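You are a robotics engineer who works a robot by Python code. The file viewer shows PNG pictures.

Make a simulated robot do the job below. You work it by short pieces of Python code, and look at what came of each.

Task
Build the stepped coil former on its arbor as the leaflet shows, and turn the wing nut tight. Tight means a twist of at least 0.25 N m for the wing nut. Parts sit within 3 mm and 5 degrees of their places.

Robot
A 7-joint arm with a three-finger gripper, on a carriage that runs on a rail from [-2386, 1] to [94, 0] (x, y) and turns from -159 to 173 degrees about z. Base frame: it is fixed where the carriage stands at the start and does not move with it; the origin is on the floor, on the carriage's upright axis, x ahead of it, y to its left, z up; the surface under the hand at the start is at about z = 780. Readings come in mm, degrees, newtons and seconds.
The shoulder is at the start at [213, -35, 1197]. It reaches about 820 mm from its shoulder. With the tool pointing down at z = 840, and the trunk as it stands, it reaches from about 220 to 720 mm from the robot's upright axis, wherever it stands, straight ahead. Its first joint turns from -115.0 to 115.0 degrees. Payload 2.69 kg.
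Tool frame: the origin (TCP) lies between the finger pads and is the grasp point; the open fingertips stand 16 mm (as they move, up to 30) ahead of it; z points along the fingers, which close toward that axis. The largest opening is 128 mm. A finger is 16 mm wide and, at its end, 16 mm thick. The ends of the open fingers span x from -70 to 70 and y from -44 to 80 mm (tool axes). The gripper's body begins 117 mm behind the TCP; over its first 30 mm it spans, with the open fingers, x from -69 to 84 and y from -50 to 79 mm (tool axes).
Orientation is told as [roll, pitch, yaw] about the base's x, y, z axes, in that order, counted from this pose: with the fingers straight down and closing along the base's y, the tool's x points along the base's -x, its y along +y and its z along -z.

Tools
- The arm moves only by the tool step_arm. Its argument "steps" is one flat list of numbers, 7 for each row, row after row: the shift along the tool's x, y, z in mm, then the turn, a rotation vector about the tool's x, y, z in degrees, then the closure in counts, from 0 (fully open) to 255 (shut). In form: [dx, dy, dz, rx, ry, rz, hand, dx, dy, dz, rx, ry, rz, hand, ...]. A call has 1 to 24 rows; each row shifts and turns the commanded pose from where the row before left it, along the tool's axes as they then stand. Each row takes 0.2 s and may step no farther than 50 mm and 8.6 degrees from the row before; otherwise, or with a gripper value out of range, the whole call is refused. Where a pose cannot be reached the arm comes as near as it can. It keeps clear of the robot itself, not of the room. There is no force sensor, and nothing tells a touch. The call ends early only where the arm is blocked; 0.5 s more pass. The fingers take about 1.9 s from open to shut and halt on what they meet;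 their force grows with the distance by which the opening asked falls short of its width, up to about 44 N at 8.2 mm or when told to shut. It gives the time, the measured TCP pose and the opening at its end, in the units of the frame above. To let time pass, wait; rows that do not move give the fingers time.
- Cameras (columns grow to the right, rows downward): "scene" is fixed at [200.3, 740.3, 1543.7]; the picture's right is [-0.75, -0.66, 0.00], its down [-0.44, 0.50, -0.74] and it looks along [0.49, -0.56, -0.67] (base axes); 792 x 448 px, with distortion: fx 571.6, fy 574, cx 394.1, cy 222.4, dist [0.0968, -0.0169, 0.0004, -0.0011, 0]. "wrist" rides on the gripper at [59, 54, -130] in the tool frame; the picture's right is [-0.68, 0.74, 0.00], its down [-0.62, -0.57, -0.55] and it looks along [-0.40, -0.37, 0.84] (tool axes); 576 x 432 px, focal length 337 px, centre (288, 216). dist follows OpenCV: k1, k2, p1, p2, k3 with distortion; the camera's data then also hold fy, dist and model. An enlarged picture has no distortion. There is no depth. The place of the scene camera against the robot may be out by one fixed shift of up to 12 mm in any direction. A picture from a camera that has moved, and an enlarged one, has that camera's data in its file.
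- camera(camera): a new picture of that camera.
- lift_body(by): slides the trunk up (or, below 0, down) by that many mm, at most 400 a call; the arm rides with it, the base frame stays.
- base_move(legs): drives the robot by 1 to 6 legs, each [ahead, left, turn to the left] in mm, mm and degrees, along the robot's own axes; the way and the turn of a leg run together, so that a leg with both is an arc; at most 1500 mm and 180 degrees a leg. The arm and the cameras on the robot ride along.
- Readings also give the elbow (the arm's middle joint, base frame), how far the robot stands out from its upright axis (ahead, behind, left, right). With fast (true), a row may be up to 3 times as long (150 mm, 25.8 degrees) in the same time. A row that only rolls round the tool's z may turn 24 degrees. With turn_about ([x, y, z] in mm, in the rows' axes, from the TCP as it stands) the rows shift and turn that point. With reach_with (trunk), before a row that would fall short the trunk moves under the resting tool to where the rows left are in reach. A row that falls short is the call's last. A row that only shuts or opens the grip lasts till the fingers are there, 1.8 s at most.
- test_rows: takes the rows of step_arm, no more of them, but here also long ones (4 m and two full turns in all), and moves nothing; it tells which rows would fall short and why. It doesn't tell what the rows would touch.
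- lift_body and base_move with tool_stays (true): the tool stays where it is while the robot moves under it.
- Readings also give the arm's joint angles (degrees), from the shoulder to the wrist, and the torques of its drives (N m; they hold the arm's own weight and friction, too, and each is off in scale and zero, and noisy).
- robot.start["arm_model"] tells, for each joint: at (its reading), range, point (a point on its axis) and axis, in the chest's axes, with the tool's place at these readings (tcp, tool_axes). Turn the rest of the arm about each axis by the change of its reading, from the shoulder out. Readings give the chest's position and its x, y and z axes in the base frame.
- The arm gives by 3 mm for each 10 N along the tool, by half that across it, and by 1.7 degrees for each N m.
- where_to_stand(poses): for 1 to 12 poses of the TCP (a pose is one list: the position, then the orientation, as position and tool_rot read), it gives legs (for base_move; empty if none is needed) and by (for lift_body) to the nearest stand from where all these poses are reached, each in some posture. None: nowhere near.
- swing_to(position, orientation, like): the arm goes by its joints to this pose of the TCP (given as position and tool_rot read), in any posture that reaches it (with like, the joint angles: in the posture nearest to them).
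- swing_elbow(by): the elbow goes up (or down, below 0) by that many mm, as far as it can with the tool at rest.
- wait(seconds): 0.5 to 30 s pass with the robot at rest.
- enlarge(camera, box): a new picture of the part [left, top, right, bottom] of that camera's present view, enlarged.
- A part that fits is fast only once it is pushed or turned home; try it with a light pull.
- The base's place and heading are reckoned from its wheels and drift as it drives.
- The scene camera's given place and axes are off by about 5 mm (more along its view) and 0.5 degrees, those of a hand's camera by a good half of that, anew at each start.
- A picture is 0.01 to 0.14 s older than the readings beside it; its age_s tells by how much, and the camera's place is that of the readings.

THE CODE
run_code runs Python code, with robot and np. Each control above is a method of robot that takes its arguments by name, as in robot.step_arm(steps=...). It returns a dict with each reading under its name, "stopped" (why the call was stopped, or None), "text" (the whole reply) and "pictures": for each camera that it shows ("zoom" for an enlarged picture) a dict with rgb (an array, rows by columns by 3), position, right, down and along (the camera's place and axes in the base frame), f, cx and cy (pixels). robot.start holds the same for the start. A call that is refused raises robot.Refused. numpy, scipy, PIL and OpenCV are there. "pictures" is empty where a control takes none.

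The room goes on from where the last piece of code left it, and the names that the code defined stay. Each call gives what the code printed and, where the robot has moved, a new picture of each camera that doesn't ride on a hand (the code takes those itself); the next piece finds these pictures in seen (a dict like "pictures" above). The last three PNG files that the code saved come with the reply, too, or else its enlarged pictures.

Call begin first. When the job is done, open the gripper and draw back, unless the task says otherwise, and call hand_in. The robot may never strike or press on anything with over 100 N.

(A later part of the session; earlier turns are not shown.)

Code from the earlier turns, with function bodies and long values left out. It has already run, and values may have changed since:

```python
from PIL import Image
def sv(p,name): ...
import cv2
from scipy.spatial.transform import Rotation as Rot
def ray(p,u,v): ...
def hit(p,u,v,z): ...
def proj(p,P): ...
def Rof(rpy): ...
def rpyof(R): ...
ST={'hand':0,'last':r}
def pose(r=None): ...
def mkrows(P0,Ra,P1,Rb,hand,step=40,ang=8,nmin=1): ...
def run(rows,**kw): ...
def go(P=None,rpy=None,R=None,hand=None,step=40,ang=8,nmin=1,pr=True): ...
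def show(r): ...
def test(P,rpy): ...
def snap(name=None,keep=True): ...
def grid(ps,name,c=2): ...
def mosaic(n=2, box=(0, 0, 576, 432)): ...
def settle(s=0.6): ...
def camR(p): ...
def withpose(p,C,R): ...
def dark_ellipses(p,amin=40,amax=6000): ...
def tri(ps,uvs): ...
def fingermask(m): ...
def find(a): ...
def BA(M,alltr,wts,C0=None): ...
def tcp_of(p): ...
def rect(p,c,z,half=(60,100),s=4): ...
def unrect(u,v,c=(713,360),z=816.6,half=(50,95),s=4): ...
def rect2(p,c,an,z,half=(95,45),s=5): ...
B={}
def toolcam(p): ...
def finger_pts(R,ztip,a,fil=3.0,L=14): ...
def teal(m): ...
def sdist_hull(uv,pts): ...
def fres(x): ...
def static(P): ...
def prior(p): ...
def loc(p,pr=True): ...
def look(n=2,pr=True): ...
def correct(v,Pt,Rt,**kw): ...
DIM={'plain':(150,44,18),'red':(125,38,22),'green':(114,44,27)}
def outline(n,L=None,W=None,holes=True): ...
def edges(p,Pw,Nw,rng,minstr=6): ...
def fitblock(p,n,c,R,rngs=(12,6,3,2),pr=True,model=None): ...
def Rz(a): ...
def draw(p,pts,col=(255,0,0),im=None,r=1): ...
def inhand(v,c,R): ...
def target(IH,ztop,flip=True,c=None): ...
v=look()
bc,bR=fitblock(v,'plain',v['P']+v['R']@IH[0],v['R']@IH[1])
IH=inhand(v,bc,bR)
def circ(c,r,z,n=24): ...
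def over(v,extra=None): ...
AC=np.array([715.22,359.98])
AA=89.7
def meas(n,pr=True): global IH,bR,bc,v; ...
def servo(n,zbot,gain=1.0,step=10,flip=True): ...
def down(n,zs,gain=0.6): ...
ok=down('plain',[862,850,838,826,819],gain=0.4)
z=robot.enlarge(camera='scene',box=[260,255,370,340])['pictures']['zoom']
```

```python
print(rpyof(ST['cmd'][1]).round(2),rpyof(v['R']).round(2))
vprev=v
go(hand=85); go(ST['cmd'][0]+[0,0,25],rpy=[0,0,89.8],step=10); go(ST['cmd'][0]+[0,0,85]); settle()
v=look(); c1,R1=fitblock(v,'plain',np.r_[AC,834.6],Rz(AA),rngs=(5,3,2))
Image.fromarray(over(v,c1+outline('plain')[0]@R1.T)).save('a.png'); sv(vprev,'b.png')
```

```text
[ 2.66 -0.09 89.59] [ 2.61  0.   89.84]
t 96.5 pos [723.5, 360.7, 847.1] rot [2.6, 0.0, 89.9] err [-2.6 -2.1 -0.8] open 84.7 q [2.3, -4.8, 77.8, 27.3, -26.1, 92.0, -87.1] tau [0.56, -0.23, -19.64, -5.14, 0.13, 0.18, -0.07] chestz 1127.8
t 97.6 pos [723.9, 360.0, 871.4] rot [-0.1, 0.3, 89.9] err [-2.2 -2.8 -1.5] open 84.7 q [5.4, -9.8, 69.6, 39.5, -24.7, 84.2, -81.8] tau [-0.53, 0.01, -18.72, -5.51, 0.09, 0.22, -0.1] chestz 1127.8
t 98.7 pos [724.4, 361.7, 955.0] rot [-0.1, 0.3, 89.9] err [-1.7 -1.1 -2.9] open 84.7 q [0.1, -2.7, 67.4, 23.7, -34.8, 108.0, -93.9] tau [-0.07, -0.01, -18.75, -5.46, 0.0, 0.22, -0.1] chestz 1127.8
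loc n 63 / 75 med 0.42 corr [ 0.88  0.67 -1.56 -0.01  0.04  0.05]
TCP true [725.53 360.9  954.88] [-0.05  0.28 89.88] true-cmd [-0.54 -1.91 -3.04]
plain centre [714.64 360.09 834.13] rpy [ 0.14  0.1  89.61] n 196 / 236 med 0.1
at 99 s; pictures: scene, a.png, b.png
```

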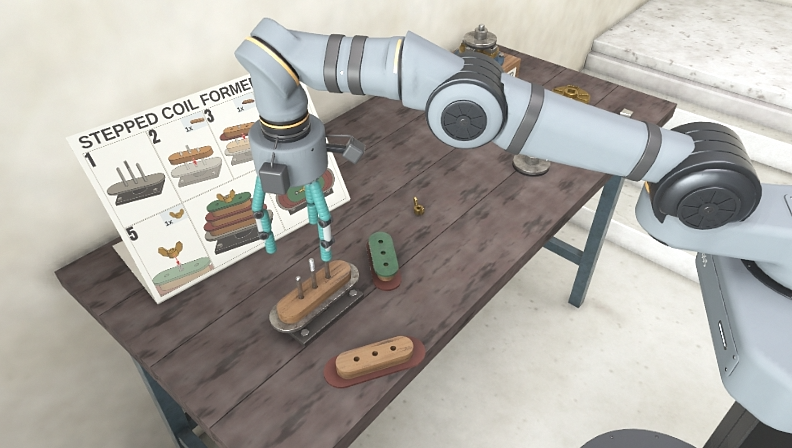

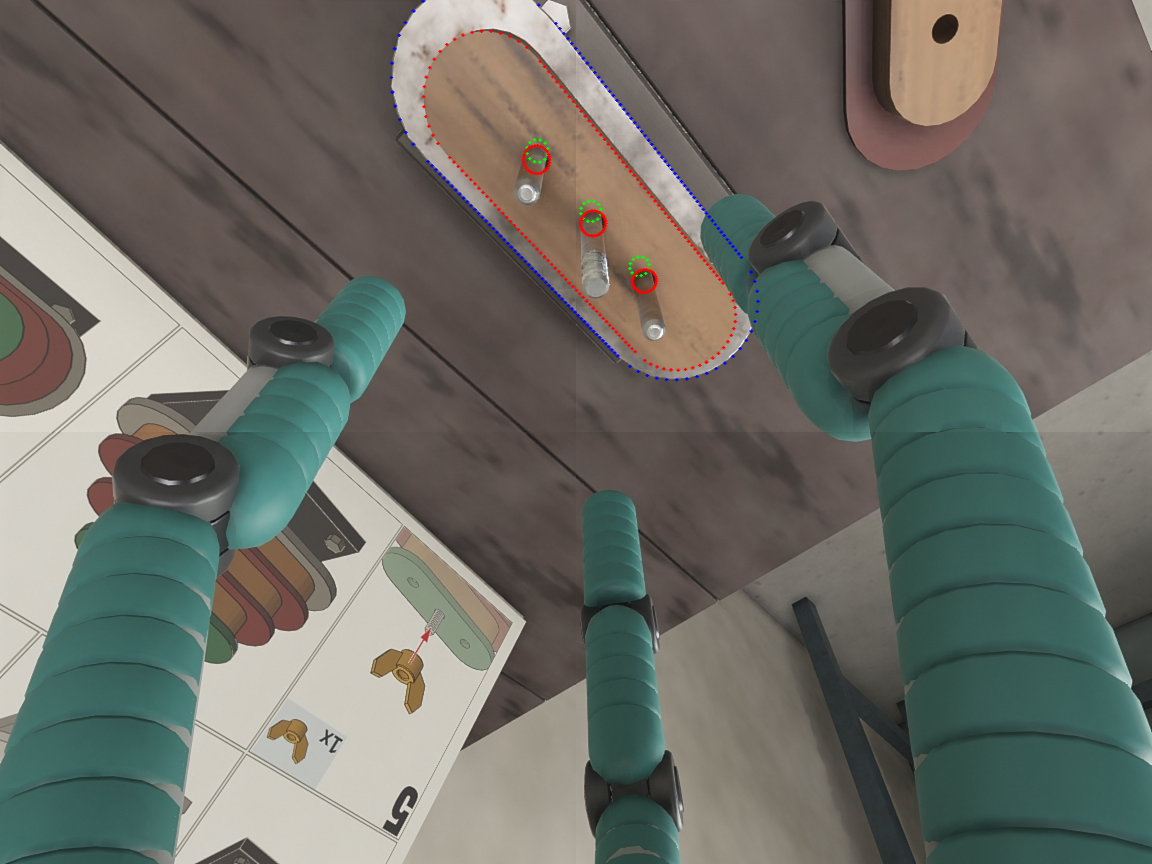

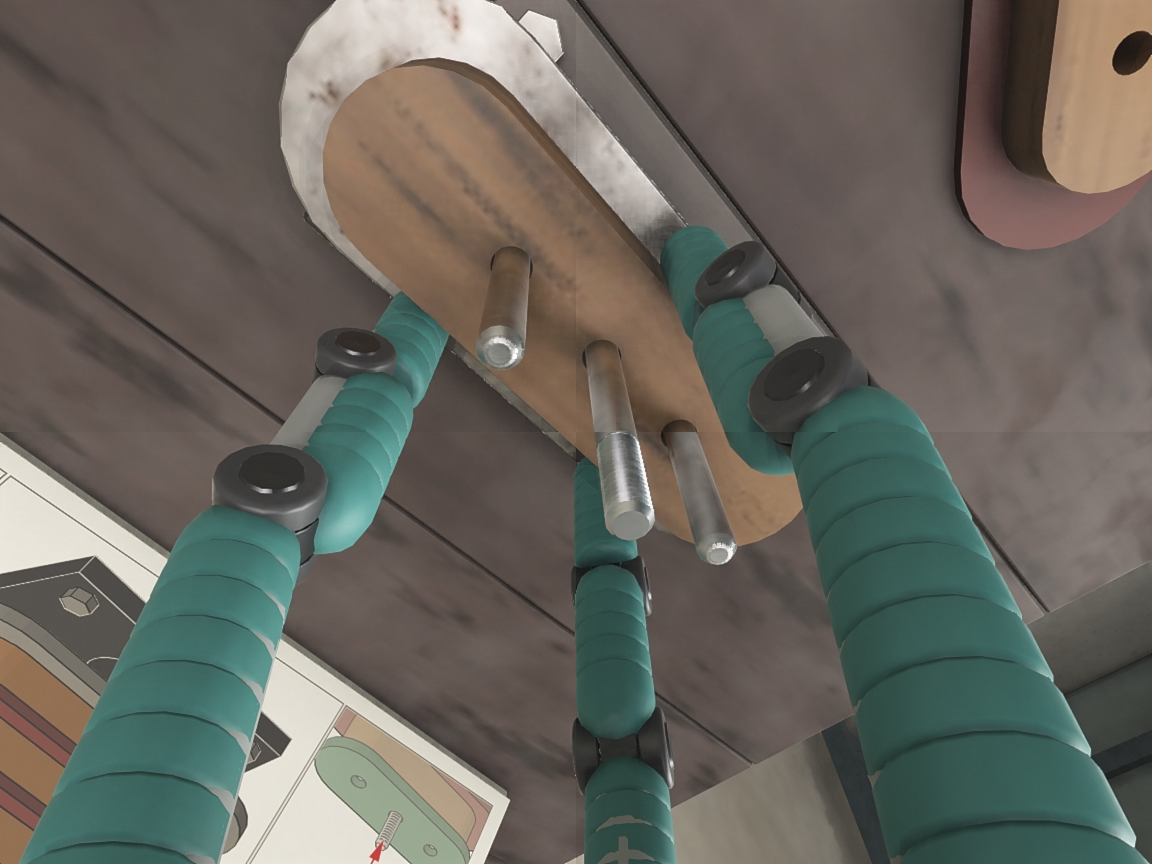

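```python
def meas(n,pr=True,rngs=(3,2,2)):
    global v,IH,bc,bR
    v=look(pr=False)
    bc,bR=fitblock(v,n,v['P']+v['R']@IH[0],v['R']@IH[1],rngs=rngs,pr=False); IH=inhand(v,bc,bR)
    bot=bc-bR[:,2]*DIM[n][2]; e=Rot.from_matrix(bR).as_euler('xyz',degrees=True)
    if pr: print('n',v['n'],'top',bc.round(2),'bottom err',(bot[:2]-AC).round(2),'zbot',bot[2].round(2),'tilt',e[:2].round(2),'dyaw',round((e[2]-AA+90)%180-90,2),'IH',IH[0].round(2),'true-cmd',(v['P']-ST['cmd'][0]).round(2),'tau',ST['last']['joint torques'][:4])
    return bot
def servo(n,zbot,gain=1.0,step=10,flip=True,rot=True):
    Pt,Rt=target(IH,zbot+DIM[n][2],flip)
    Pc,Rc=ST['cmd']
    if rot:
        rv=Rot.from_matrix(Rt@v['R'].T).as_rotvec(); assert np.degrees(np.linalg.norm(rv))<3,'big turn'
        d=Pt-v['P']; d[:2]*=gain; dR=Rot.from_rotvec(rv*gain).as_matrix()
    else:
        d=np.r_[AC,zbot+DIM[n][2]]-bc; d[:2]=np.clip(d[:2]*gain,-.5,.5); dR=np.eye(3)
    go(Pc+d,R=dR@Rc,step=step,pr=False); settle(); return meas(n)
def down(n,zs,gain=0.4):
    ih0=IH[0].copy()
    for zb in zs:
        b=servo(n,zb,gain=gain,step=3,rot=False)
        if b[2]-zb>1.8 or np.abs(IH[0]-ih0).max()>0.8:
            print('HELD UP at',zb); return False
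    return True
c,an=B['red']; Rg=Rof([0,0,an+180]); Pg=np.r_[c[:2],0]-Rg[:,1]*9+[0,0,817.3]
go(np.r_[Pg[:2]+[0,2.3],950],R=Rg); go(Pg+[0,2.3,30]); show(settle()); v=look()
bc,bR=fitblock(v,'red',c,Rz(an),rngs=(8,4,2)); print(inhand(v,bc,bR)[0])
Pg2=bc-Rg[:,1]*9+[0,0,14.7]
correct(v,Pg2,Rg,step=8); show(settle()); v=look()
bc,bR=fitblock(v,'red',c,Rz(an),rngs=(8,4,2)); print(inhand(v,bc,bR)[0])
Image.fromarray(draw(v,bc+outline('red')[0]@bR.T)).save('a.png')
```

```text
t 100.9 pos [572.7, 369.9, 947.0] rot [-0.4, 0.1, 60.4] err [-0.8 -3.4 -3. ] open 84.7 q [22.4, -44.9, 39.9, 83.7, -18.5, 66.0, -27.7] tau [-0.25, 0.01, -15.45, -5.12, 0.19, 0.19, -0.1] chestz 1129.2
t 101.9 pos [571.7, 370.0, 845.4] rot [-0.3, 0.2, 60.4] err [-1.8 -3.3 -1.9] open 84.7 q [24.0, -46.9, 52.2, 86.3, -13.2, 48.5, -21.9] tau [1.3, -0.58, -16.36, -3.83, 0.17, 0.0, -0.07] chestz 1129.3
t 102.5 pos [571.5, 369.9, 845.8] rot [-0.3, 0.1, 60.4] err [-2.  -3.4 -1.5] open 84.7 q [24.1, -47.0, 52.1, 86.4, -13.1, 48.3, -21.9] tau [0.63, -0.2, -16.59, -4.14, 0.09, 0.08, -0.07] chestz 1129.2
loc n 9 / 12 med 1.01 corr [-0.06  0.84  0.1   0.01 -0.02 -0.03]
TCP true [574.41 370.56 846.58] [-0.25  0.13 60.46] true-cmd [ 0.88 -2.73 -0.72]
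red centre [566.19 375.49 802.16] rpy [   0.31    0.   -119.7 ] n 206 / 216 med 0.04
[-0.34487668  9.77549726 44.37820677]
t 104.3 pos [573.1, 369.4, 816.9] rot [0.3, 0.1, 60.4] err [-0.  -4.4 -0.7] open 84.7 q [24.3, -46.9, 56.4, 85.8, -11.2, 44.1, -21.5] tau [0.55, -0.28, -16.79, -3.95, 0.09, 0.12, -0.08] chestz 1129.2
loc: too few
TCP true [573.28 369.4  816.23] [ 0.23  0.13 60.34] true-cmd [ 0.16 -4.35 -1.35]
red centre [564.84 374.25 801.83] rpy [   0.17   -0.09 -119.77] n 205 / 216 med 0.04
[-0.06068539  9.67623505 14.43511454]
at 104 s; pictures: scene, a.png
```

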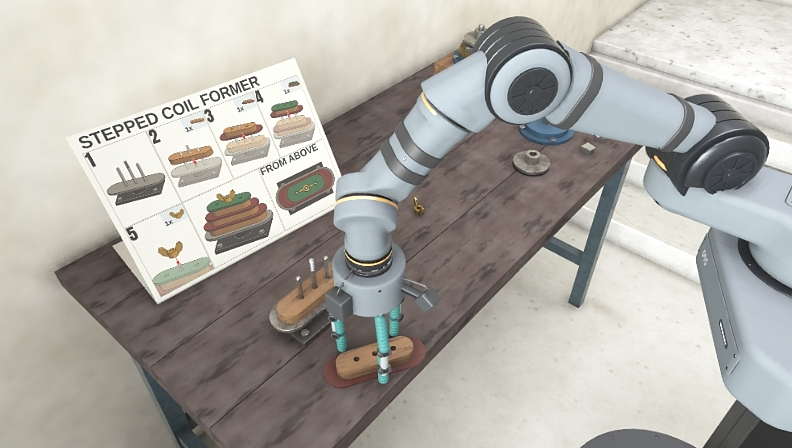

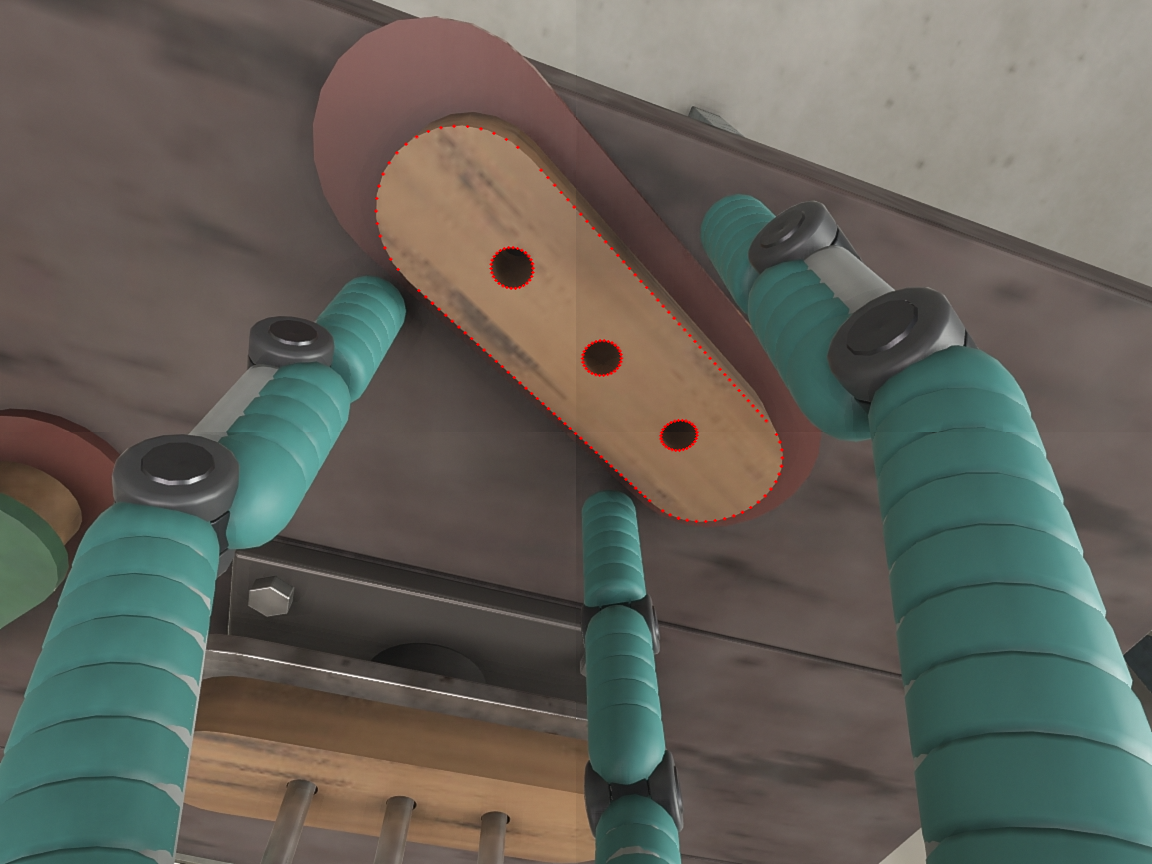

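```python
IH=inhand(v,bc,bR)
go(hand=138); go(hand=158); settle(); meas('red',rngs=(8,4,2))
go(ST['cmd'][0]+[0,0,20],step=10); go(ST['cmd'][0]+[0,0,115]); settle(); meas('red')
Pt,Rt=target(IH,897+22+14); print(Pt,rpyof(Rt))
go(Pt+[0,2,4],R=Rt,step=25); settle(); meas('red')
servo('red',904); servo('red',900,gain=.6)
Image.fromarray(over(v,bc+outline('red')[0]@bR.T)).save('a.png')
```

```text
t 105.1 pos [573.1, 369.4, 816.9] rot [0.3, 0.1, 60.4] err [-0.  -4.4 -0.7] open 58.5 q [24.3, -46.9, 56.4, 85.8, -11.2, 44.1, -21.6] tau [0.56, -0.24, -16.53, -3.86, 0.07, 0.09, -0.05] chestz 1129.2
t 106.2 pos [573.0, 369.4, 817.0] rot [0.3, 0.1, 60.4] err [-0.1 -4.4 -0.6] open 55.6 q [24.3, -46.9, 56.4, 85.8, -11.1, 44.1, -21.5] tau [0.42, 0.07, -16.59, -4.14, 0.03, 0.24, -0.1] chestz 1129.2
n 2 top [566.48 375.03 802.39] bottom err [-148.7   15. ] zbot 780.39 tilt [ 0.15 -0.05] dyaw -29.56 IH [-0.18  8.85 14.51] true-cmd [ 1.03 -3.26 -0.72] tau [0.85, -0.44, -16.81, -3.86]
t 107.7 pos [572.3, 370.1, 835.3] rot [0.3, 0.1, 60.4] err [-0.8 -3.7 -2.3] open 55.6 q [24.4, -47.1, 53.2, 85.7, -12.3, 48.0, -22.5] tau [-0.06, -0.11, -17.19, -4.61, 0.05, 0.19, -0.07] chestz 1124.4
t 108.8 pos [569.9, 369.4, 950.5] rot [0.2, 0.1, 60.3] err [-3.2 -4.4 -2.1] open 55.6 q [21.3, -43.5, 38.4, 84.4, -18.2, 67.3, -28.8] tau [-0.12, 0.04, -15.52, -5.33, 0.09, 0.23, -0.1] chestz 1124.4
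n 53 top [563.47 374.54 936.42] bottom err [-151.73   14.51] zbot 914.42 tilt [ 0.11 -0.07] dyaw -29.6 IH [-0.19  8.85 14.51] true-cmd [-1.99 -3.76 -1.68] tau [0.67, -0.15, -15.48, -5.31]
[724.15595023 359.79498984 947.45973764] [ 0.34897141  0.04028204 89.95250897]
t 111.5 pos [721.3, 359.6, 948.9] rot [0.4, 0.1, 90.3] err [-2.9 -2.2 -2.6] open 55.6 q [3.1, -6.4, 66.3, 26.8, -33.3, 105.6, -92.5] tau [1.2, -0.57, -19.7, -5.4, 0.17, 0.03, -0.05] chestz 1124.4
n 50 top [715.02 359.16 935.82] bottom err [-0.24 -0.84] zbot 913.82 tilt [-0.1  -0.05] dyaw 0.29 IH [-0.15  8.85 14.5 ] true-cmd [-0.18 -2.74 -1.21] tau [0.68, -0.25, -19.48, -5.45]
n 56 top [714.26 359.98 925.75] bottom err [-0.96 -0.01] zbot 903.75 tilt [ 0.01 -0.02] dyaw -0.2 IH [-0.15  8.86 14.49] true-cmd [-1.12 -2.77 -1.47] tau [0.46, -0.23, -19.23, -5.72]
n 52 top [715.83 360.07 922.26] bottom err [0.61 0.07] zbot 900.26 tilt [-0.02 -0.05] dyaw -0.2 IH [-0.15  8.86 14.49] true-cmd [-0.13 -2.68 -1.21] tau [0.59, -0.17, -19.47, -5.52]
at 114 s; pictures: scene, a.png
```

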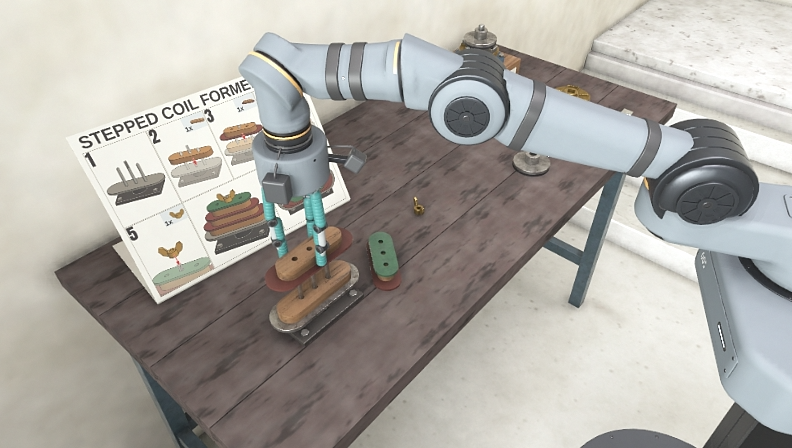

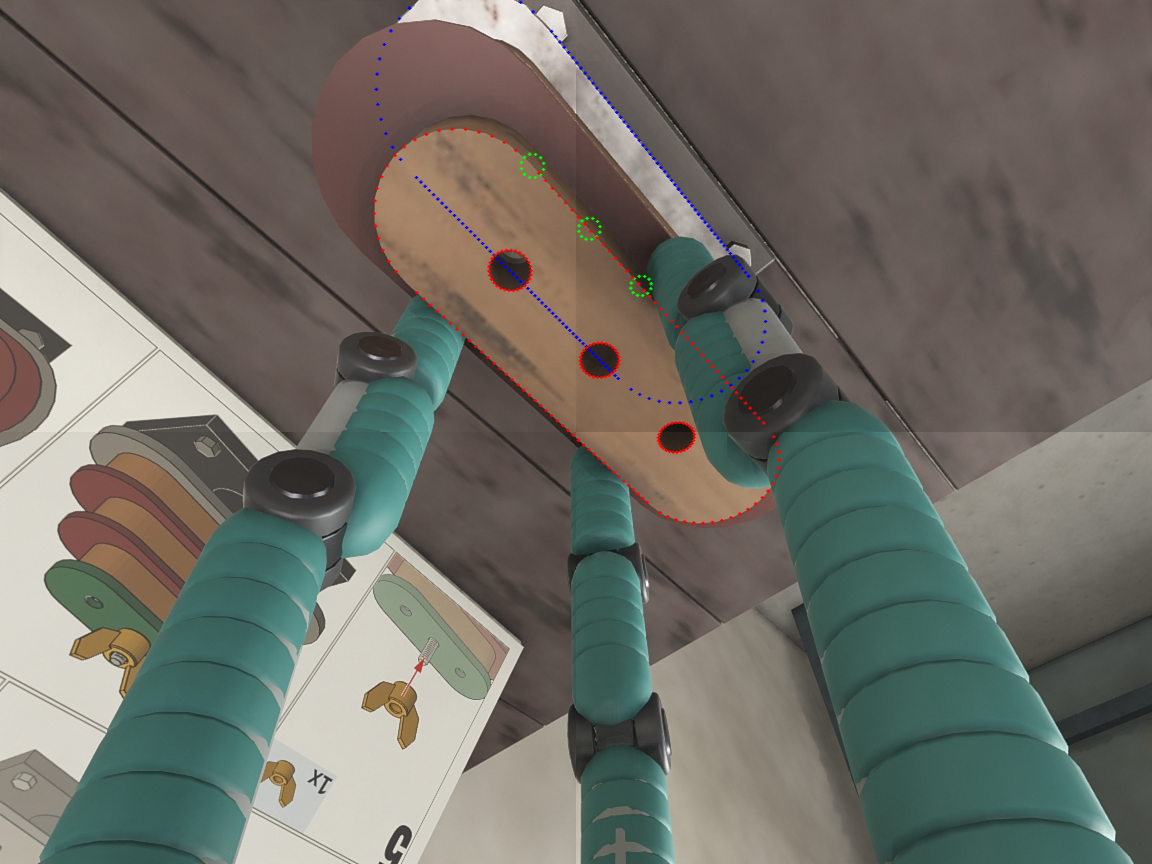

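```python
ok=down('red',[895,890,883,878,872,860,848,837])
if ok: servo('red',834.2,gain=.3,step=3,rot=False)
z=robot.enlarge(camera='scene',box=[260,245,370,330])['pictures']['zoom']; sv(z,'a.png')
```

```text
n 50 top [715.65 359.6  916.88] bottom err [ 0.41 -0.39] zbot 894.88 tilt [-0.06 -0.01] dyaw -0.22 IH [-0.16  8.86 14.5 ] true-cmd [-0.05 -3.14 -1.33] tau [0.61, -0.27, -19.49, -5.65]
n 49 top [715.81 359.65 911.35] bottom err [ 0.6  -0.35] zbot 889.35 tilt [ 0.01 -0.04] dyaw -0.22 IH [-0.15  8.86 14.5 ] true-cmd [ 0.27 -3.23 -1.97] tau [0.4, -0.18, -19.45, -5.72]
n 55 top [714.74 359.74 905.47] bottom err [-0.43 -0.24] zbot 883.47 tilt [ 0.12 -0.01] dyaw -0.16 IH [-0.17  8.84 14.56] true-cmd [-0.58 -3.29 -1.43] tau [0.5, -0.18, -19.39, -5.68]
n 55 top [715.14 359.88 899.84] bottom err [-0.08 -0.09] zbot 877.84 tilt [0.01 0.03] dyaw -0.18 IH [-0.17  8.84 14.55] true-cmd [-0.36 -3.25 -1.61] tau [0.42, -0.19, -19.49, -5.7]
n 44 top [715.27 360.08 894.73] bottom err [0.08 0.1 ] zbot 872.73 tilt [0.08 0.01] dyaw -0.18 IH [-0.16  8.84 14.57] true-cmd [-0.25 -3.08 -0.86] tau [0.32, -0.15, -19.52, -5.65]
n 39 top [715.02 360.37 881.48] bottom err [-0.14  0.4 ] zbot 859.48 tilt [0.15 0.01] dyaw -0.18 IH [-0.17  8.83 14.6 ] true-cmd [-0.49 -2.75 -1.35] tau [0.54, -0.29, -19.54, -5.5]
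n 40 top [714.81 359.8  870.87] bottom err [-0.39 -0.17] zbot 848.87 tilt [0.07 0.02] dyaw -0.21 IH [-0.14  8.84 14.56] true-cmd [-0.78 -3.14 -0.52] tau [0.35, -0.16, -19.47, -5.72]
n 32 top [715.31 360.53 857.74] bottom err [0.11 0.58] zbot 835.74 tilt [0.05 0.06] dyaw -0.18 IH [-0.14  8.84 14.57] true-cmd [-0.45 -2.47 -1.78] tau [-0.2, -0.45, -19.5, -5.77]
n 36 top [715.32 360.49 856.38] bottom err [0.12 0.52] zbot 834.38 tilt [0.06 0.03] dyaw -0.17 IH [-0.14  8.84 14.56] true-cmd [-0.42 -2.34 -1.61] tau [0.24, -0.5, -19.62, -5.53]
at 128 s; pictures: scene, a.png
```

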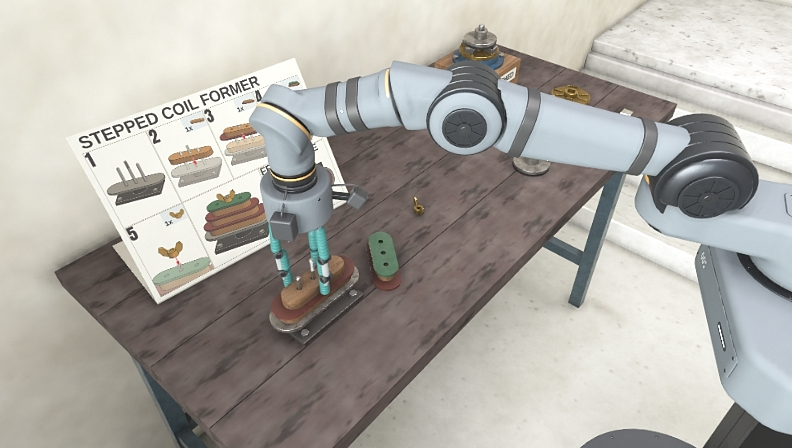

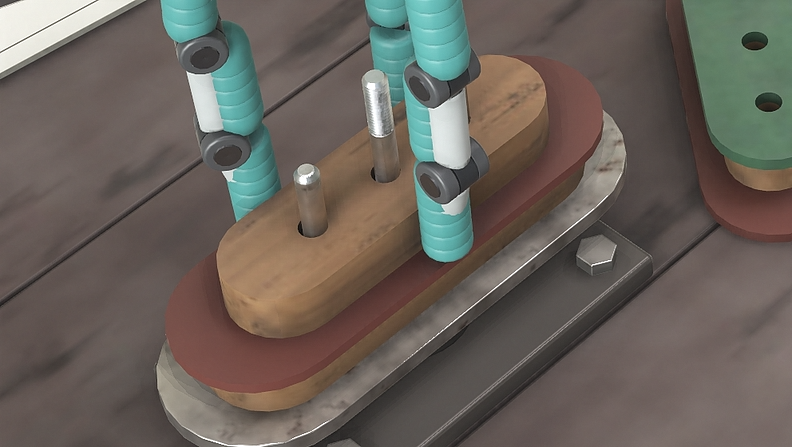

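```python
go(hand=95); go(ST['cmd'][0]+[0,0,20],step=10); go(np.r_[ST['cmd'][0][:2],950]); settle()
v=look(); c1,R1=fitblock(v,'red',np.r_[AC,856.4],Rz(AA),rngs=(5,3,2))
c,an=B['green']; Rg=Rof([0,0,an-180]); Pg=np.r_[c[:2],0]-Rg[:,1]*10+[0,0,821.5]
go([700,240,950],hand=80); go(np.r_[Pg[:2]+[0,2.5],950],R=Rg); go(Pg+[0,2.5,35]); show(settle()); v=look()
bc,bR=fitblock(v,'green',c,Rz(an),rngs=(8,4,2)); print(inhand(v,bc,bR)[0])
Pg2=bc-Rg[:,1]*10+[0,0,14]
correct(v,Pg2,Rg,step=8); show(settle()); v=look()
bc,bR=fitblock(v,'green',c,Rz(an),rngs=(8,4,2)); IH=inhand(v,bc,bR); print(IH[0])
Image.fromarray(draw(v,bc+outline('green')[0]@bR.T)).save('a.png')
```

```text
t 128.5 pos [723.5, 359.6, 870.8] rot [0.3, 0.1, 89.8] err [-1.2 -3.1 -1.7] open 80.3 q [8.5, -13.5, 70.5, 37.0, -25.1, 86.6, -82.1] tau [0.59, -0.23, -19.02, -5.34, 0.1, 0.1, -0.08] chestz 1124.4
t 129.3 pos [723.9, 359.4, 892.1] rot [0.3, 0.0, 89.8] err [-0.8 -3.3 -0.4] open 80.3 q [7.6, -12.3, 68.7, 36.0, -26.4, 90.0, -83.8] tau [-0.03, 0.04, -18.69, -5.49, -0.01, 0.23, -0.08] chestz 1124.4
t 130.1 pos [723.7, 359.3, 949.7] rot [0.3, 0.0, 89.9] err [-1.  -3.4 -0.3] open 80.3 q [2.1, -5.1, 66.8, 26.1, -33.3, 105.8, -92.4] tau [-0.08, 0.17, -18.74, -5.61, 0.01, 0.22, -0.09] chestz 1124.4
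loc n 47 / 53 med 0.39 corr [ 1.11 -0.45  0.07 -0.01 -0.1  -0.03]
TCP true [724.44 360.28 948.3 ] [ 0.38  0.08 89.72] true-cmd [-0.24 -2.38 -1.7 ]
red centre [715.02 360.58 856.51] rpy [-0.51  0.08 89.51] n 189 / 216 med 0.04
t 132.0 pos [698.7, 238.9, 947.9] rot [0.1, -0.1, 89.8] err [-1.3 -1.1 -2.1] open 88.1 q [26.6, -25.9, 44.6, 73.2, -20.2, 73.4, -83.2] tau [0.35, 0.34, -16.26, -5.4, 0.03, 0.15, -0.09] chestz 1126.6
t 135.7 pos [692.2, 198.0, 948.7] rot [-0.1, -0.1, -39.0] err [-2.1 -2.8 -1.3] open 88.1 q [21.6, -15.1, 38.6, 85.1, -18.2, 66.0, 42.5] tau [-0.02, 0.13, -15.18, -5.14, 0.13, 0.17, -0.06] chestz 1127.3
t 136.7 pos [692.0, 197.2, 854.2] rot [-0.2, -0.1, -38.9] err [-2.3 -3.6 -2.3] open 88.1 q [24.8, -19.2, 49.9, 88.5, -13.1, 48.6, 48.6] tau [1.1, -0.73, -16.37, -4.03, 0.16, -0.04, -0.08] chestz 1127.7
t 137.3 pos [691.8, 197.1, 854.5] rot [-0.1, -0.1, -38.9] err [-2.5 -3.7 -2. ] open 88.1 q [24.9, -19.3, 49.7, 88.7, -13.0, 48.3, 48.7] tau [0.48, -0.24, -16.4, -4.18, 0.08, 0.01, -0.08] chestz 1127.6
loc n 64 / 76 med 0.49 corr [-0.51  1.22  1.54  0.01  0.04 -0.07]
TCP true [693.16 196.34 854.8 ] [ -0.09  -0.19 -38.75] true-cmd [-1.1  -4.44 -1.7 ]
green centre [700.56 206.03 807.66] rpy [  0.06  -0.29 140.93] n 179 / 200 med 0.09
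[ 0.44319568 12.26699993 47.12469122]
t 139.2 pos [694.2, 198.1, 822.7] rot [-0.2, -0.2, -39.2] err [-1.2 -4.6 -0.7] open 88.1 q [24.3, -18.9, 54.5, 87.7, -11.8, 44.1, 50.5] tau [0.63, -0.26, -16.51, -4.0, 0.08, 0.05, -0.08] chestz 1127.7
loc n 44 / 49 med 0.55 corr [ 0.06  0.26  0.39  0.03  0.08 -0.02]
TCP true [694.37 199.67 822.81] [ -0.18  -0.16 -39.23] true-cmd [-1.   -3.03 -0.54]
green centre [700.62 205.98 807.51] rpy [  0.06  -0.1  140.94] n 189 / 200 med 0.03
[-0.80872714  8.89194781 15.2766263 ]
at 139 s; pictures: scene, a.png
```

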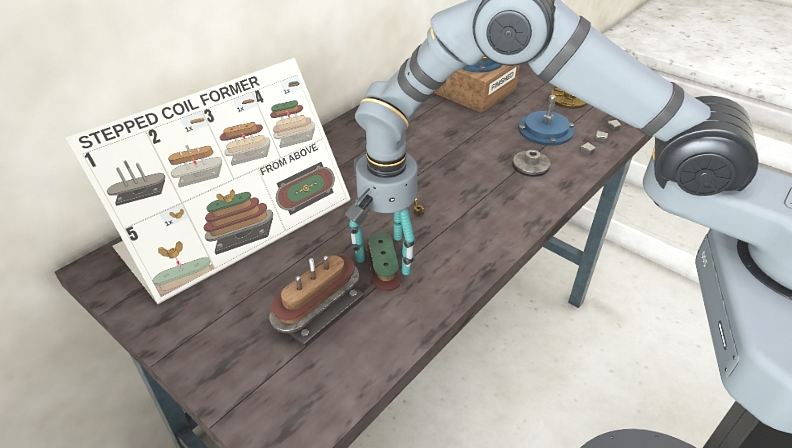

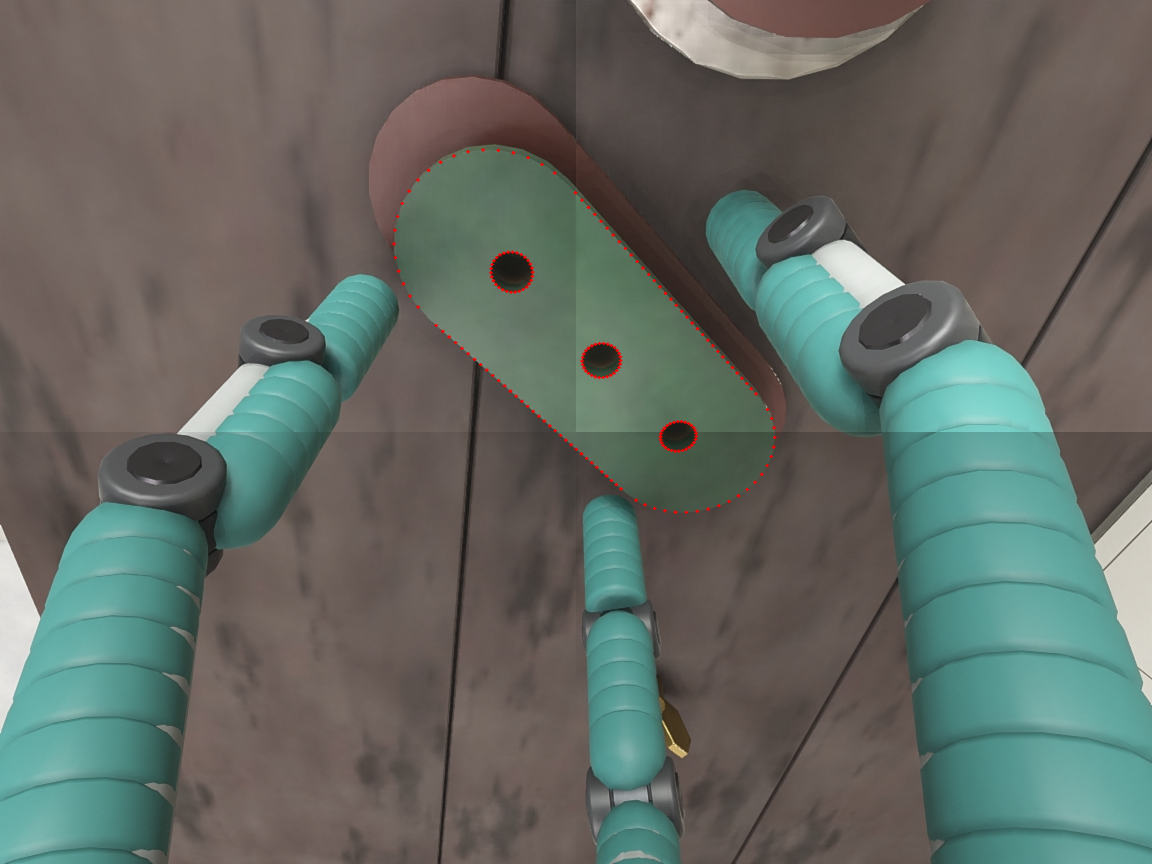

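```python
go(hand=122); go(hand=143); settle(); meas('green',rngs=(8,4,2))
go(ST['cmd'][0]+[0,0,20],step=10); settle(); meas('green',rngs=(4,2,2))
Image.fromarray(draw(v,bc+outline('green')[0]@bR.T)).save('a.png')
```

```text
t 140.0 pos [694.2, 198.2, 822.7] rot [-0.2, -0.2, -39.2] err [-1.2 -4.5 -0.7] open 66.8 q [24.3, -18.9, 54.5, 87.7, -11.8, 44.1, 50.5] tau [0.56, -0.16, -16.43, -4.03, 0.07, 0.1, -0.08] chestz 1127.6
t 141.2 pos [694.2, 198.3, 822.8] rot [-0.3, -0.1, -39.2] err [-1.2 -4.4 -0.6] open 63.1 q [24.3, -18.9, 54.5, 87.5, -11.9, 44.3, 50.5] tau [0.5, -0.18, -16.32, -3.96, 0.02, 0.14, -0.05] chestz 1127.6
n 38 top [701.6  206.31 807.36] bottom err [ -13.66 -153.69] zbot 780.36 tilt [ 0.09 -0.03] dyaw 51.03 IH [-1.47  9.8  15.43] true-cmd [-1.1  -2.97 -0.52] tau [0.7, -0.19, -16.32, -3.88]
t 142.6 pos [694.3, 199.2, 841.0] rot [-0.3, -0.1, -39.2] err [-1.1 -3.5 -2.4] open 63.1 q [24.2, -18.7, 51.8, 87.9, -12.7, 47.1, 49.6] tau [-0.14, 0.11, -16.51, -4.68, 0.0, 0.13, -0.07] chestz 1127.6
n 39 top [701.86 206.25 826.34] bottom err [ -13.43 -153.73] zbot 799.34 tilt [ 0.08 -0.11] dyaw 51.0 IH [-1.46  9.81 15.4 ] true-cmd [-0.82 -3.04 -1.56] tau [0.66, -0.27, -16.87, -4.3]
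at 143 s; pictures: scene, a.png
```

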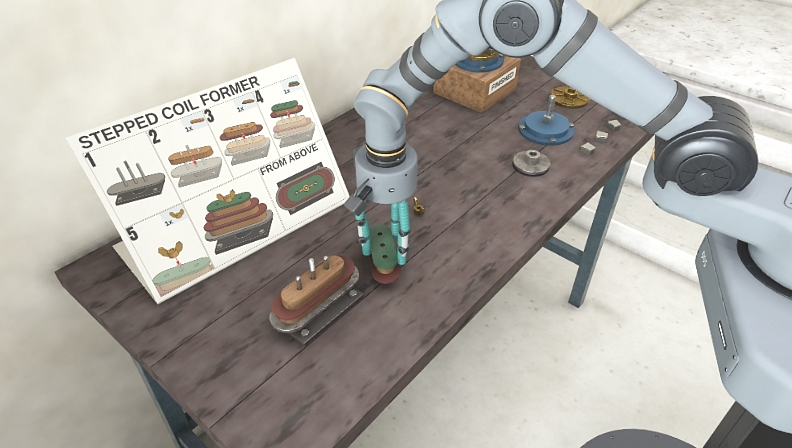

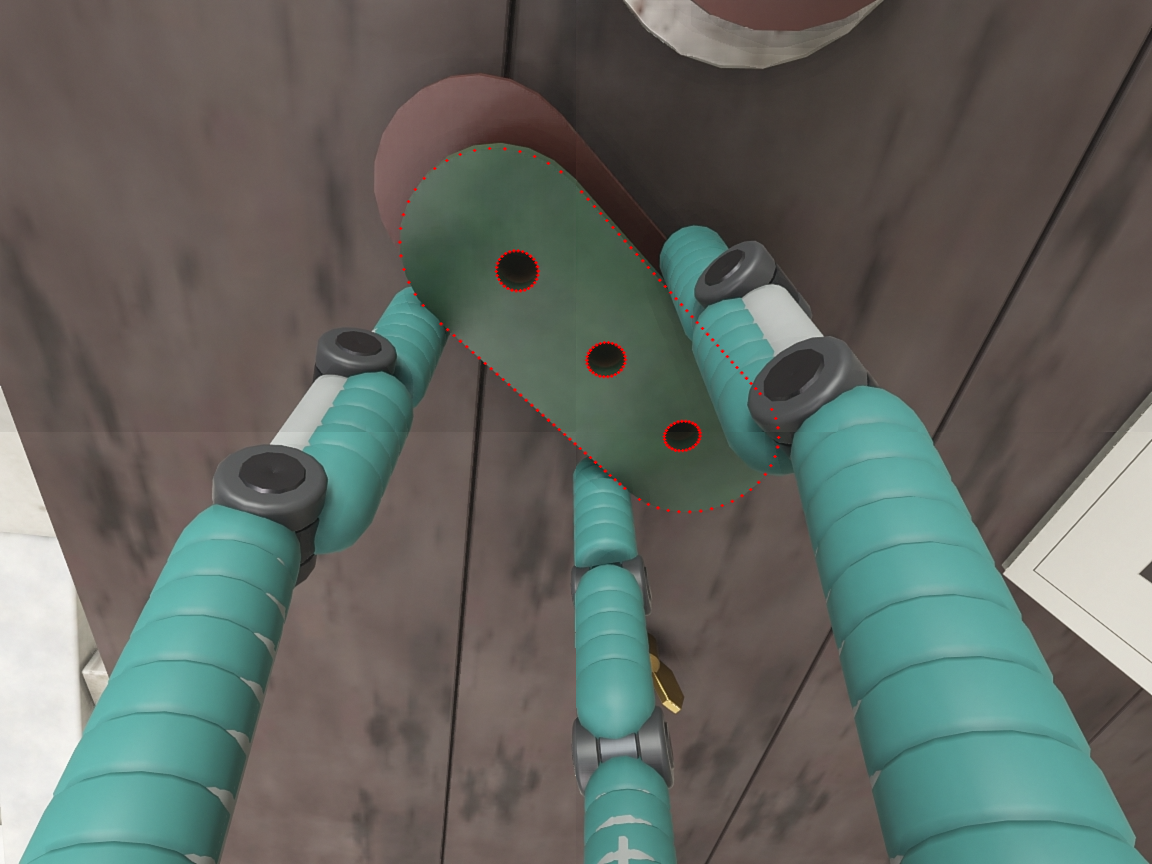

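```python
go(np.r_[ST['cmd'][0][:2],958],step=25)
Pt,Rt=target(IH,897+27+14); print(Pt,rpyof(Rt))
go([700,220,958],R=Rt,ang=6); settle(); meas('green')
go(Pt+[0,2.7,3],step=20); settle(); meas('green')
servo('green',904,gain=.7); servo('green',900,gain=.5)
Image.fromarray(over(v,bc+outline('green')[0]@bR.T)).save('a.png')
```

```text
t 144.6 pos [694.0, 198.0, 955.8] rot [-0.3, -0.1, -39.2] err [-1.4 -4.7 -2.2] open 63.1 q [22.7, -16.6, 38.7, 82.9, -19.2, 68.8, 42.4] tau [0.17, -0.17, -15.71, -5.61, 0.04, 0.04, -0.06] chestz 1127.6
[724.96414427 358.42419675 953.43570148] [-0.224781   -0.18824673 89.75157107]
t 149.4 pos [699.0, 216.9, 958.2] rot [-0.5, 0.0, 89.8] err [-1.  -3.1  0.2] open 63.1 q [29.5, -27.8, 41.9, 76.6, -20.2, 71.8, -83.5] tau [1.09, -0.32, -16.61, -5.1, 0.13, 0.03, -0.03] chestz 1127.6
n 58 top [689.41 219.57 941.68] bottom err [ -25.77 -140.51] zbot 914.68 tilt [ 0.1  -0.22] dyaw -0.25 IH [-1.48  9.79 15.43] true-cmd [-0.93 -1.98 -0.82] tau [0.47, -0.18, -16.35, -5.33]
t 152.1 pos [721.5, 358.5, 956.6] rot [-0.5, 0.1, 89.5] err [-3.5 -2.6  0.2] open 63.1 q [5.7, -10.0, 63.1, 33.1, -31.3, 100.4, -88.4] tau [1.19, -0.67, -19.46, -5.42, 0.15, 0.02, -0.04] chestz 1127.7
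n 41 top [713.26 359.3  940.05] bottom err [-1.91 -0.77] zbot 913.05 tilt [ 0.12 -0.2 ] dyaw -0.19 IH [-1.46  9.82 15.39] true-cmd [-2.01 -3.36 -0.92] tau [0.78, -0.33, -19.44, -5.43]
n 47 top [715.7  360.07 930.41] bottom err [ 0.56 -0.01] zbot 903.41 tilt [ 0.19 -0.22] dyaw -0.2 IH [-1.47  9.81 15.41] true-cmd [-1.   -3.06 -1.45] tau [0.71, -0.3, -19.53, -5.52]
n 39 top [715.95 360.42 927.22] bottom err [0.7 0.5] zbot 900.22 tilt [-0.05  0.12] dyaw 0.23 IH [-1.48  9.81 15.43] true-cmd [-0.44 -2.66 -1.25] tau [0.49, -0.17, -19.21, -5.65]
at 155 s; pictures: scene, a.png
```

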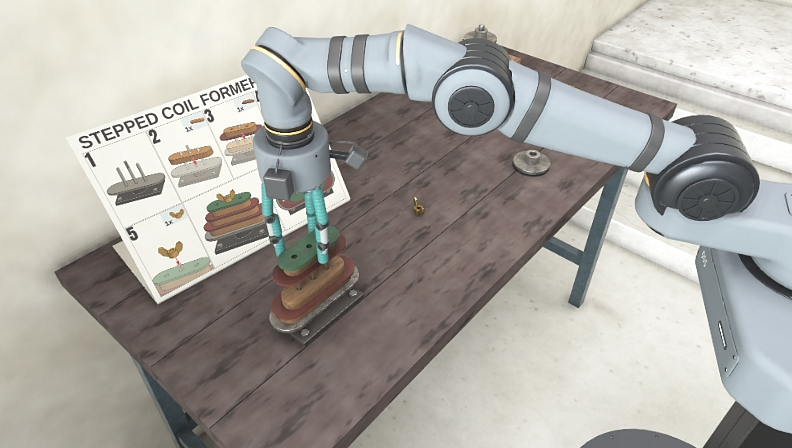

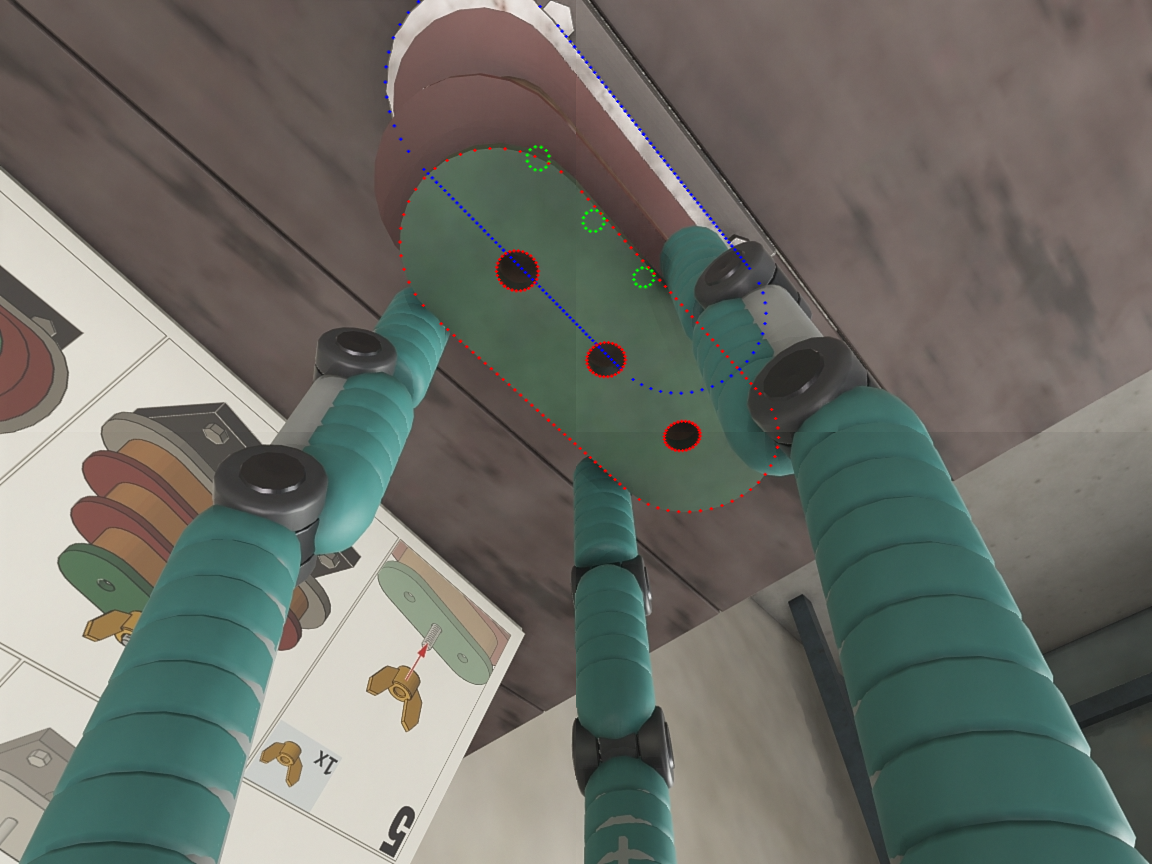

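```python
ok=down('green',[898.5,895,890,883,878,872,860],gain=.55)
if ok: servo('green',856.3,gain=.3,step=3,rot=False)
z=robot.enlarge(camera='scene',box=[260,240,370,330])['pictures']['zoom']; sv(z,'a.png')
```

```text
n 45 top [715.45 360.63 926.08] bottom err [0.16 0.7 ] zbot 899.08 tilt [-0.16  0.1 ] dyaw 0.28 IH [-1.48  9.81 15.44] true-cmd [-0.51 -2.2  -0.67] tau [0.59, -0.2, -19.36, -5.66]
n 42 top [715.29 359.93 921.8 ] bottom err [-0.01  0.01] zbot 894.8 tilt [-0.17  0.13] dyaw 0.27 IH [-1.47  9.82 15.4 ] true-cmd [-0.55 -2.55 -0.9 ] tau [0.58, -0.18, -19.45, -5.6]
n 47 top [714.97 359.6  916.05] bottom err [-0.31 -0.3 ] zbot 889.05 tilt [-0.13  0.18] dyaw 0.31 IH [-1.48  9.8  15.43] true-cmd [-0.84 -2.92 -1.82] tau [0.54, -0.23, -19.31, -5.57]
n 46 top [715.07 359.78 909.91] bottom err [-0.13 -0.08] zbot 882.91 tilt [0.04 0.25] dyaw 0.31 IH [-1.5   9.79 15.47] true-cmd [-0.91 -2.98 -1.85] tau [0.35, -0.13, -19.32, -5.67]
n 39 top [715.02 360.39 905.6 ] bottom err [-0.22  0.5 ] zbot 878.6 tilt [-0.05  0.21] dyaw 0.32 IH [-1.5   9.79 15.47] true-cmd [-1.03 -2.47 -1.26] tau [-0.03, -0.45, -19.58, -5.79]
n 46 top [715.33 360.55 898.51] bottom err [0.08 0.66] zbot 871.51 tilt [-0.06  0.19] dyaw 0.31 IH [-1.51  9.79 15.51] true-cmd [-0.83 -2.1  -1.71] tau [0.53, -0.3, -19.59, -5.71]
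n 45 top [714.92 359.18 887.17] bottom err [-0.28 -0.66] zbot 860.17 tilt [0.04 0.29] dyaw 0.33 IH [-1.51  9.78 15.54] true-cmd [-1.18 -3.15 -1.5 ] tau [0.43, -0.24, -19.51, -5.6]
n 34 top [715.35 359.28 883.37] bottom err [ 0.18 -0.57] zbot 856.37 tilt [0.1  0.28] dyaw 0.35 IH [-1.52  9.78 15.56] true-cmd [-0.84 -3.3  -1.42] tau [0.62, -0.18, -19.55, -5.56]
at 166 s; pictures: scene, a.png
```

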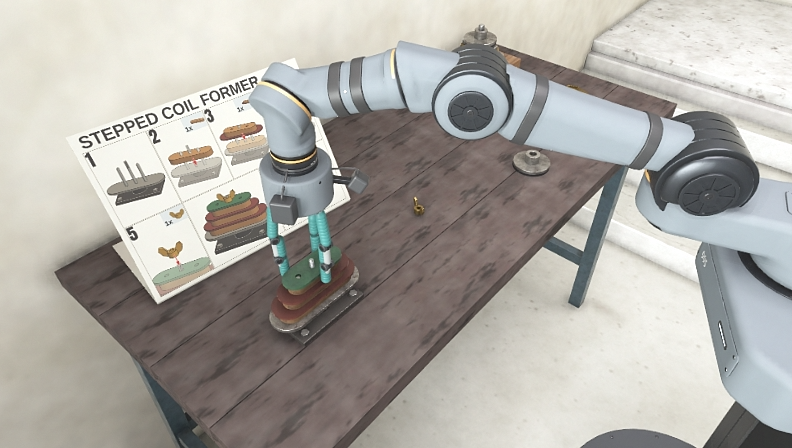

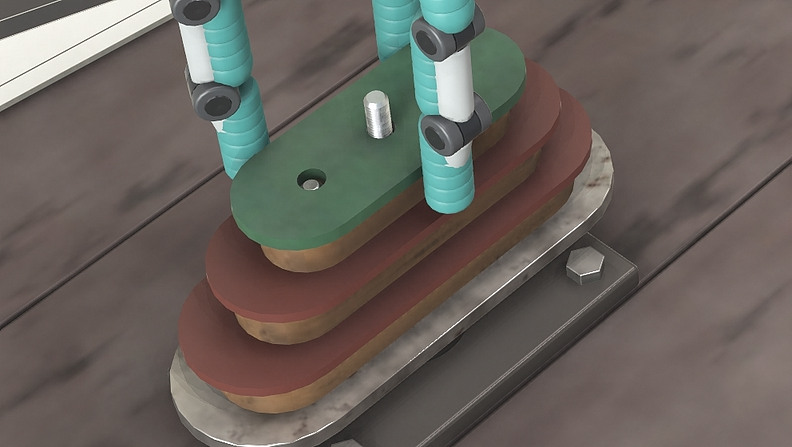

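```python
def zoomat(v,P,w=48):
    # enlarged wrist picture round world point P, with v's fitted pose
    u=proj(v,P)[0]/v['f']*337+np.array([288,216])-np.array([v['cx'],v['cy']])/v['f']*337
    z=dict(robot.enlarge(camera='wrist',box=[u[0]-w,u[1]-w*.75,u[0]+w,u[1]+w*.75])['pictures']['zoom'])
    z=withpose(z,v['position'],camR(v)); z['P'],z['R']=v['P'],v['R']; return z
go(hand=70); go(ST['cmd'][0]+[0,0,15],step=10); go([716,363,935]); settle()
SV=[];ZS=[]
for yaw in (90,20,-50,-120):
    go([716,363,935],[0,0,yaw],pr=False); show(settle()); v=look(); SV.append(v)
    c1,R1=fitblock(v,'green',np.r_[AC,883.5],Rz(AA),rngs=(5,3,2)); v['g']=(c1,R1)
    ZS.append(zoomat(v,np.r_[AC,891]))
grid([draw(z,np.vstack([circ(AC,3,897),circ(AC,4,883.5)])) for z in ZS],'a.png')
grid([cv2.resize(x['rgb'],(576,432),interpolation=cv2.INTER_AREA) for x in SV],'b.png')
```

```text
t 167.3 pos [723.2, 357.5, 900.1] rot [-0.2, -0.4, 90.2] err [-2.7 -3.5 -0.3] open 93.3 q [9.1, -13.9, 66.7, 39.0, -25.6, 88.0, -83.2] tau [0.76, -0.22, -18.81, -5.29, 0.1, 0.07, -0.06] chestz 1127.7
t 168.2 pos [724.6, 357.6, 913.5] rot [-0.2, -0.4, 90.2] err [-1.3 -3.4 -1.9] open 93.3 q [8.3, -12.9, 65.5, 37.9, -26.7, 90.9, -84.5] tau [-0.23, 0.05, -18.67, -5.65, 0.06, 0.22, -0.1] chestz 1127.6
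t 169.1 pos [712.5, 360.9, 932.7] rot [-0.1, -0.3, 90.2] err [-3.5 -2.1 -2.3] open 93.3 q [11.0, -17.3, 61.9, 40.8, -27.1, 91.9, -83.3] tau [1.39, -0.44, -18.82, -5.19, 0.11, -0.03, -0.05] chestz 1125.6
t 170.8 pos [712.7, 359.6, 933.1] rot [0.0, 0.4, 90.1] err [-3.3 -3.4 -1.9] open 93.3 q [9.4, -15.6, 62.9, 38.6, -28.6, 94.0, -84.1] tau [0.6, -0.3, -18.88, -5.26, 0.11, 0.06, -0.06] chestz 1125.7
loc n 50 / 57 med 0.36 corr [ 0.5  -0.05 -0.47  0.03 -0.01 -0.02]
TCP true [714.88 360.65 932.88] [-0.08  0.3  90.1 ] true-cmd [-1.12 -2.35 -2.12]
green centre [715.34 359.19 883.07] rpy [-0.08 -0.01 90.07] n 182 / 200 med 0.04
t 173.6 pos [713.4, 360.8, 933.4] rot [-0.4, 0.1, 20.0] err [-2.6 -2.2 -1.6] open 93.3 q [6.2, -11.4, 62.1, 40.2, -28.1, 93.1, -14.8] tau [0.66, -0.24, -18.7, -5.39, 0.1, 0.08, -0.1] chestz 1125.6
loc n 109 / 119 med 0.29 corr [ 0.35 -0.78 -0.44  0.01  0.03  0.02]
TCP true [715.   360.73 933.79] [-0.26  0.1  19.99] true-cmd [-1.   -2.27 -1.21]
green centre [715.29 359.16 882.95] rpy [-0.16  0.12 90.01] n 168 / 200 med 0.03
t 176.3 pos [712.5, 360.9, 933.5] rot [-0.2, -0.5, -49.9] err [-3.5 -2.1 -1.5] open 93.3 q [4.8, -9.7, 61.7, 41.8, -27.7, 91.5, 55.6] tau [0.65, -0.31, -18.69, -5.44, 0.09, 0.07, -0.08] chestz 1127.5
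loc n 82 / 87 med 0.34 corr [-0.81  0.48  0.5  -0.07  0.07  0.03]
TCP true [714.84 360.33 933.16] [ -0.21  -0.45 -49.88] true-cmd [-1.16 -2.67 -1.84]
green centre [715.28 359.62 885.13] rpy [ 3.11 -1.26 90.15] n 170 / 200 med 0.27
t 179.2 pos [713.7, 360.8, 932.9] rot [-0.1, -0.3, -119.9] err [-2.3 -2.2 -2.1] open 93.3 q [1.4, -4.9, 61.3, 42.3, -27.3, 91.4, 124.3] tau [0.57, -0.3, -18.64, -5.46, 0.06, 0.05, -0.08] chestz 1127.1
loc n 11 / 12 med 0.39 corr [ 0.04  0.61  0.2   0.02 -0.01  0.04]
TCP true [714.96 360.31 933.68] [  -0.05   -0.33 -119.95] true-cmd [-1.04 -2.69 -1.32]
green centre [715.26 359.2  882.97] rpy [ 0.32  0.19 90.13] n 182 / 200 med 0.01
at 179 s; pictures: scene, a.png, b.png
```

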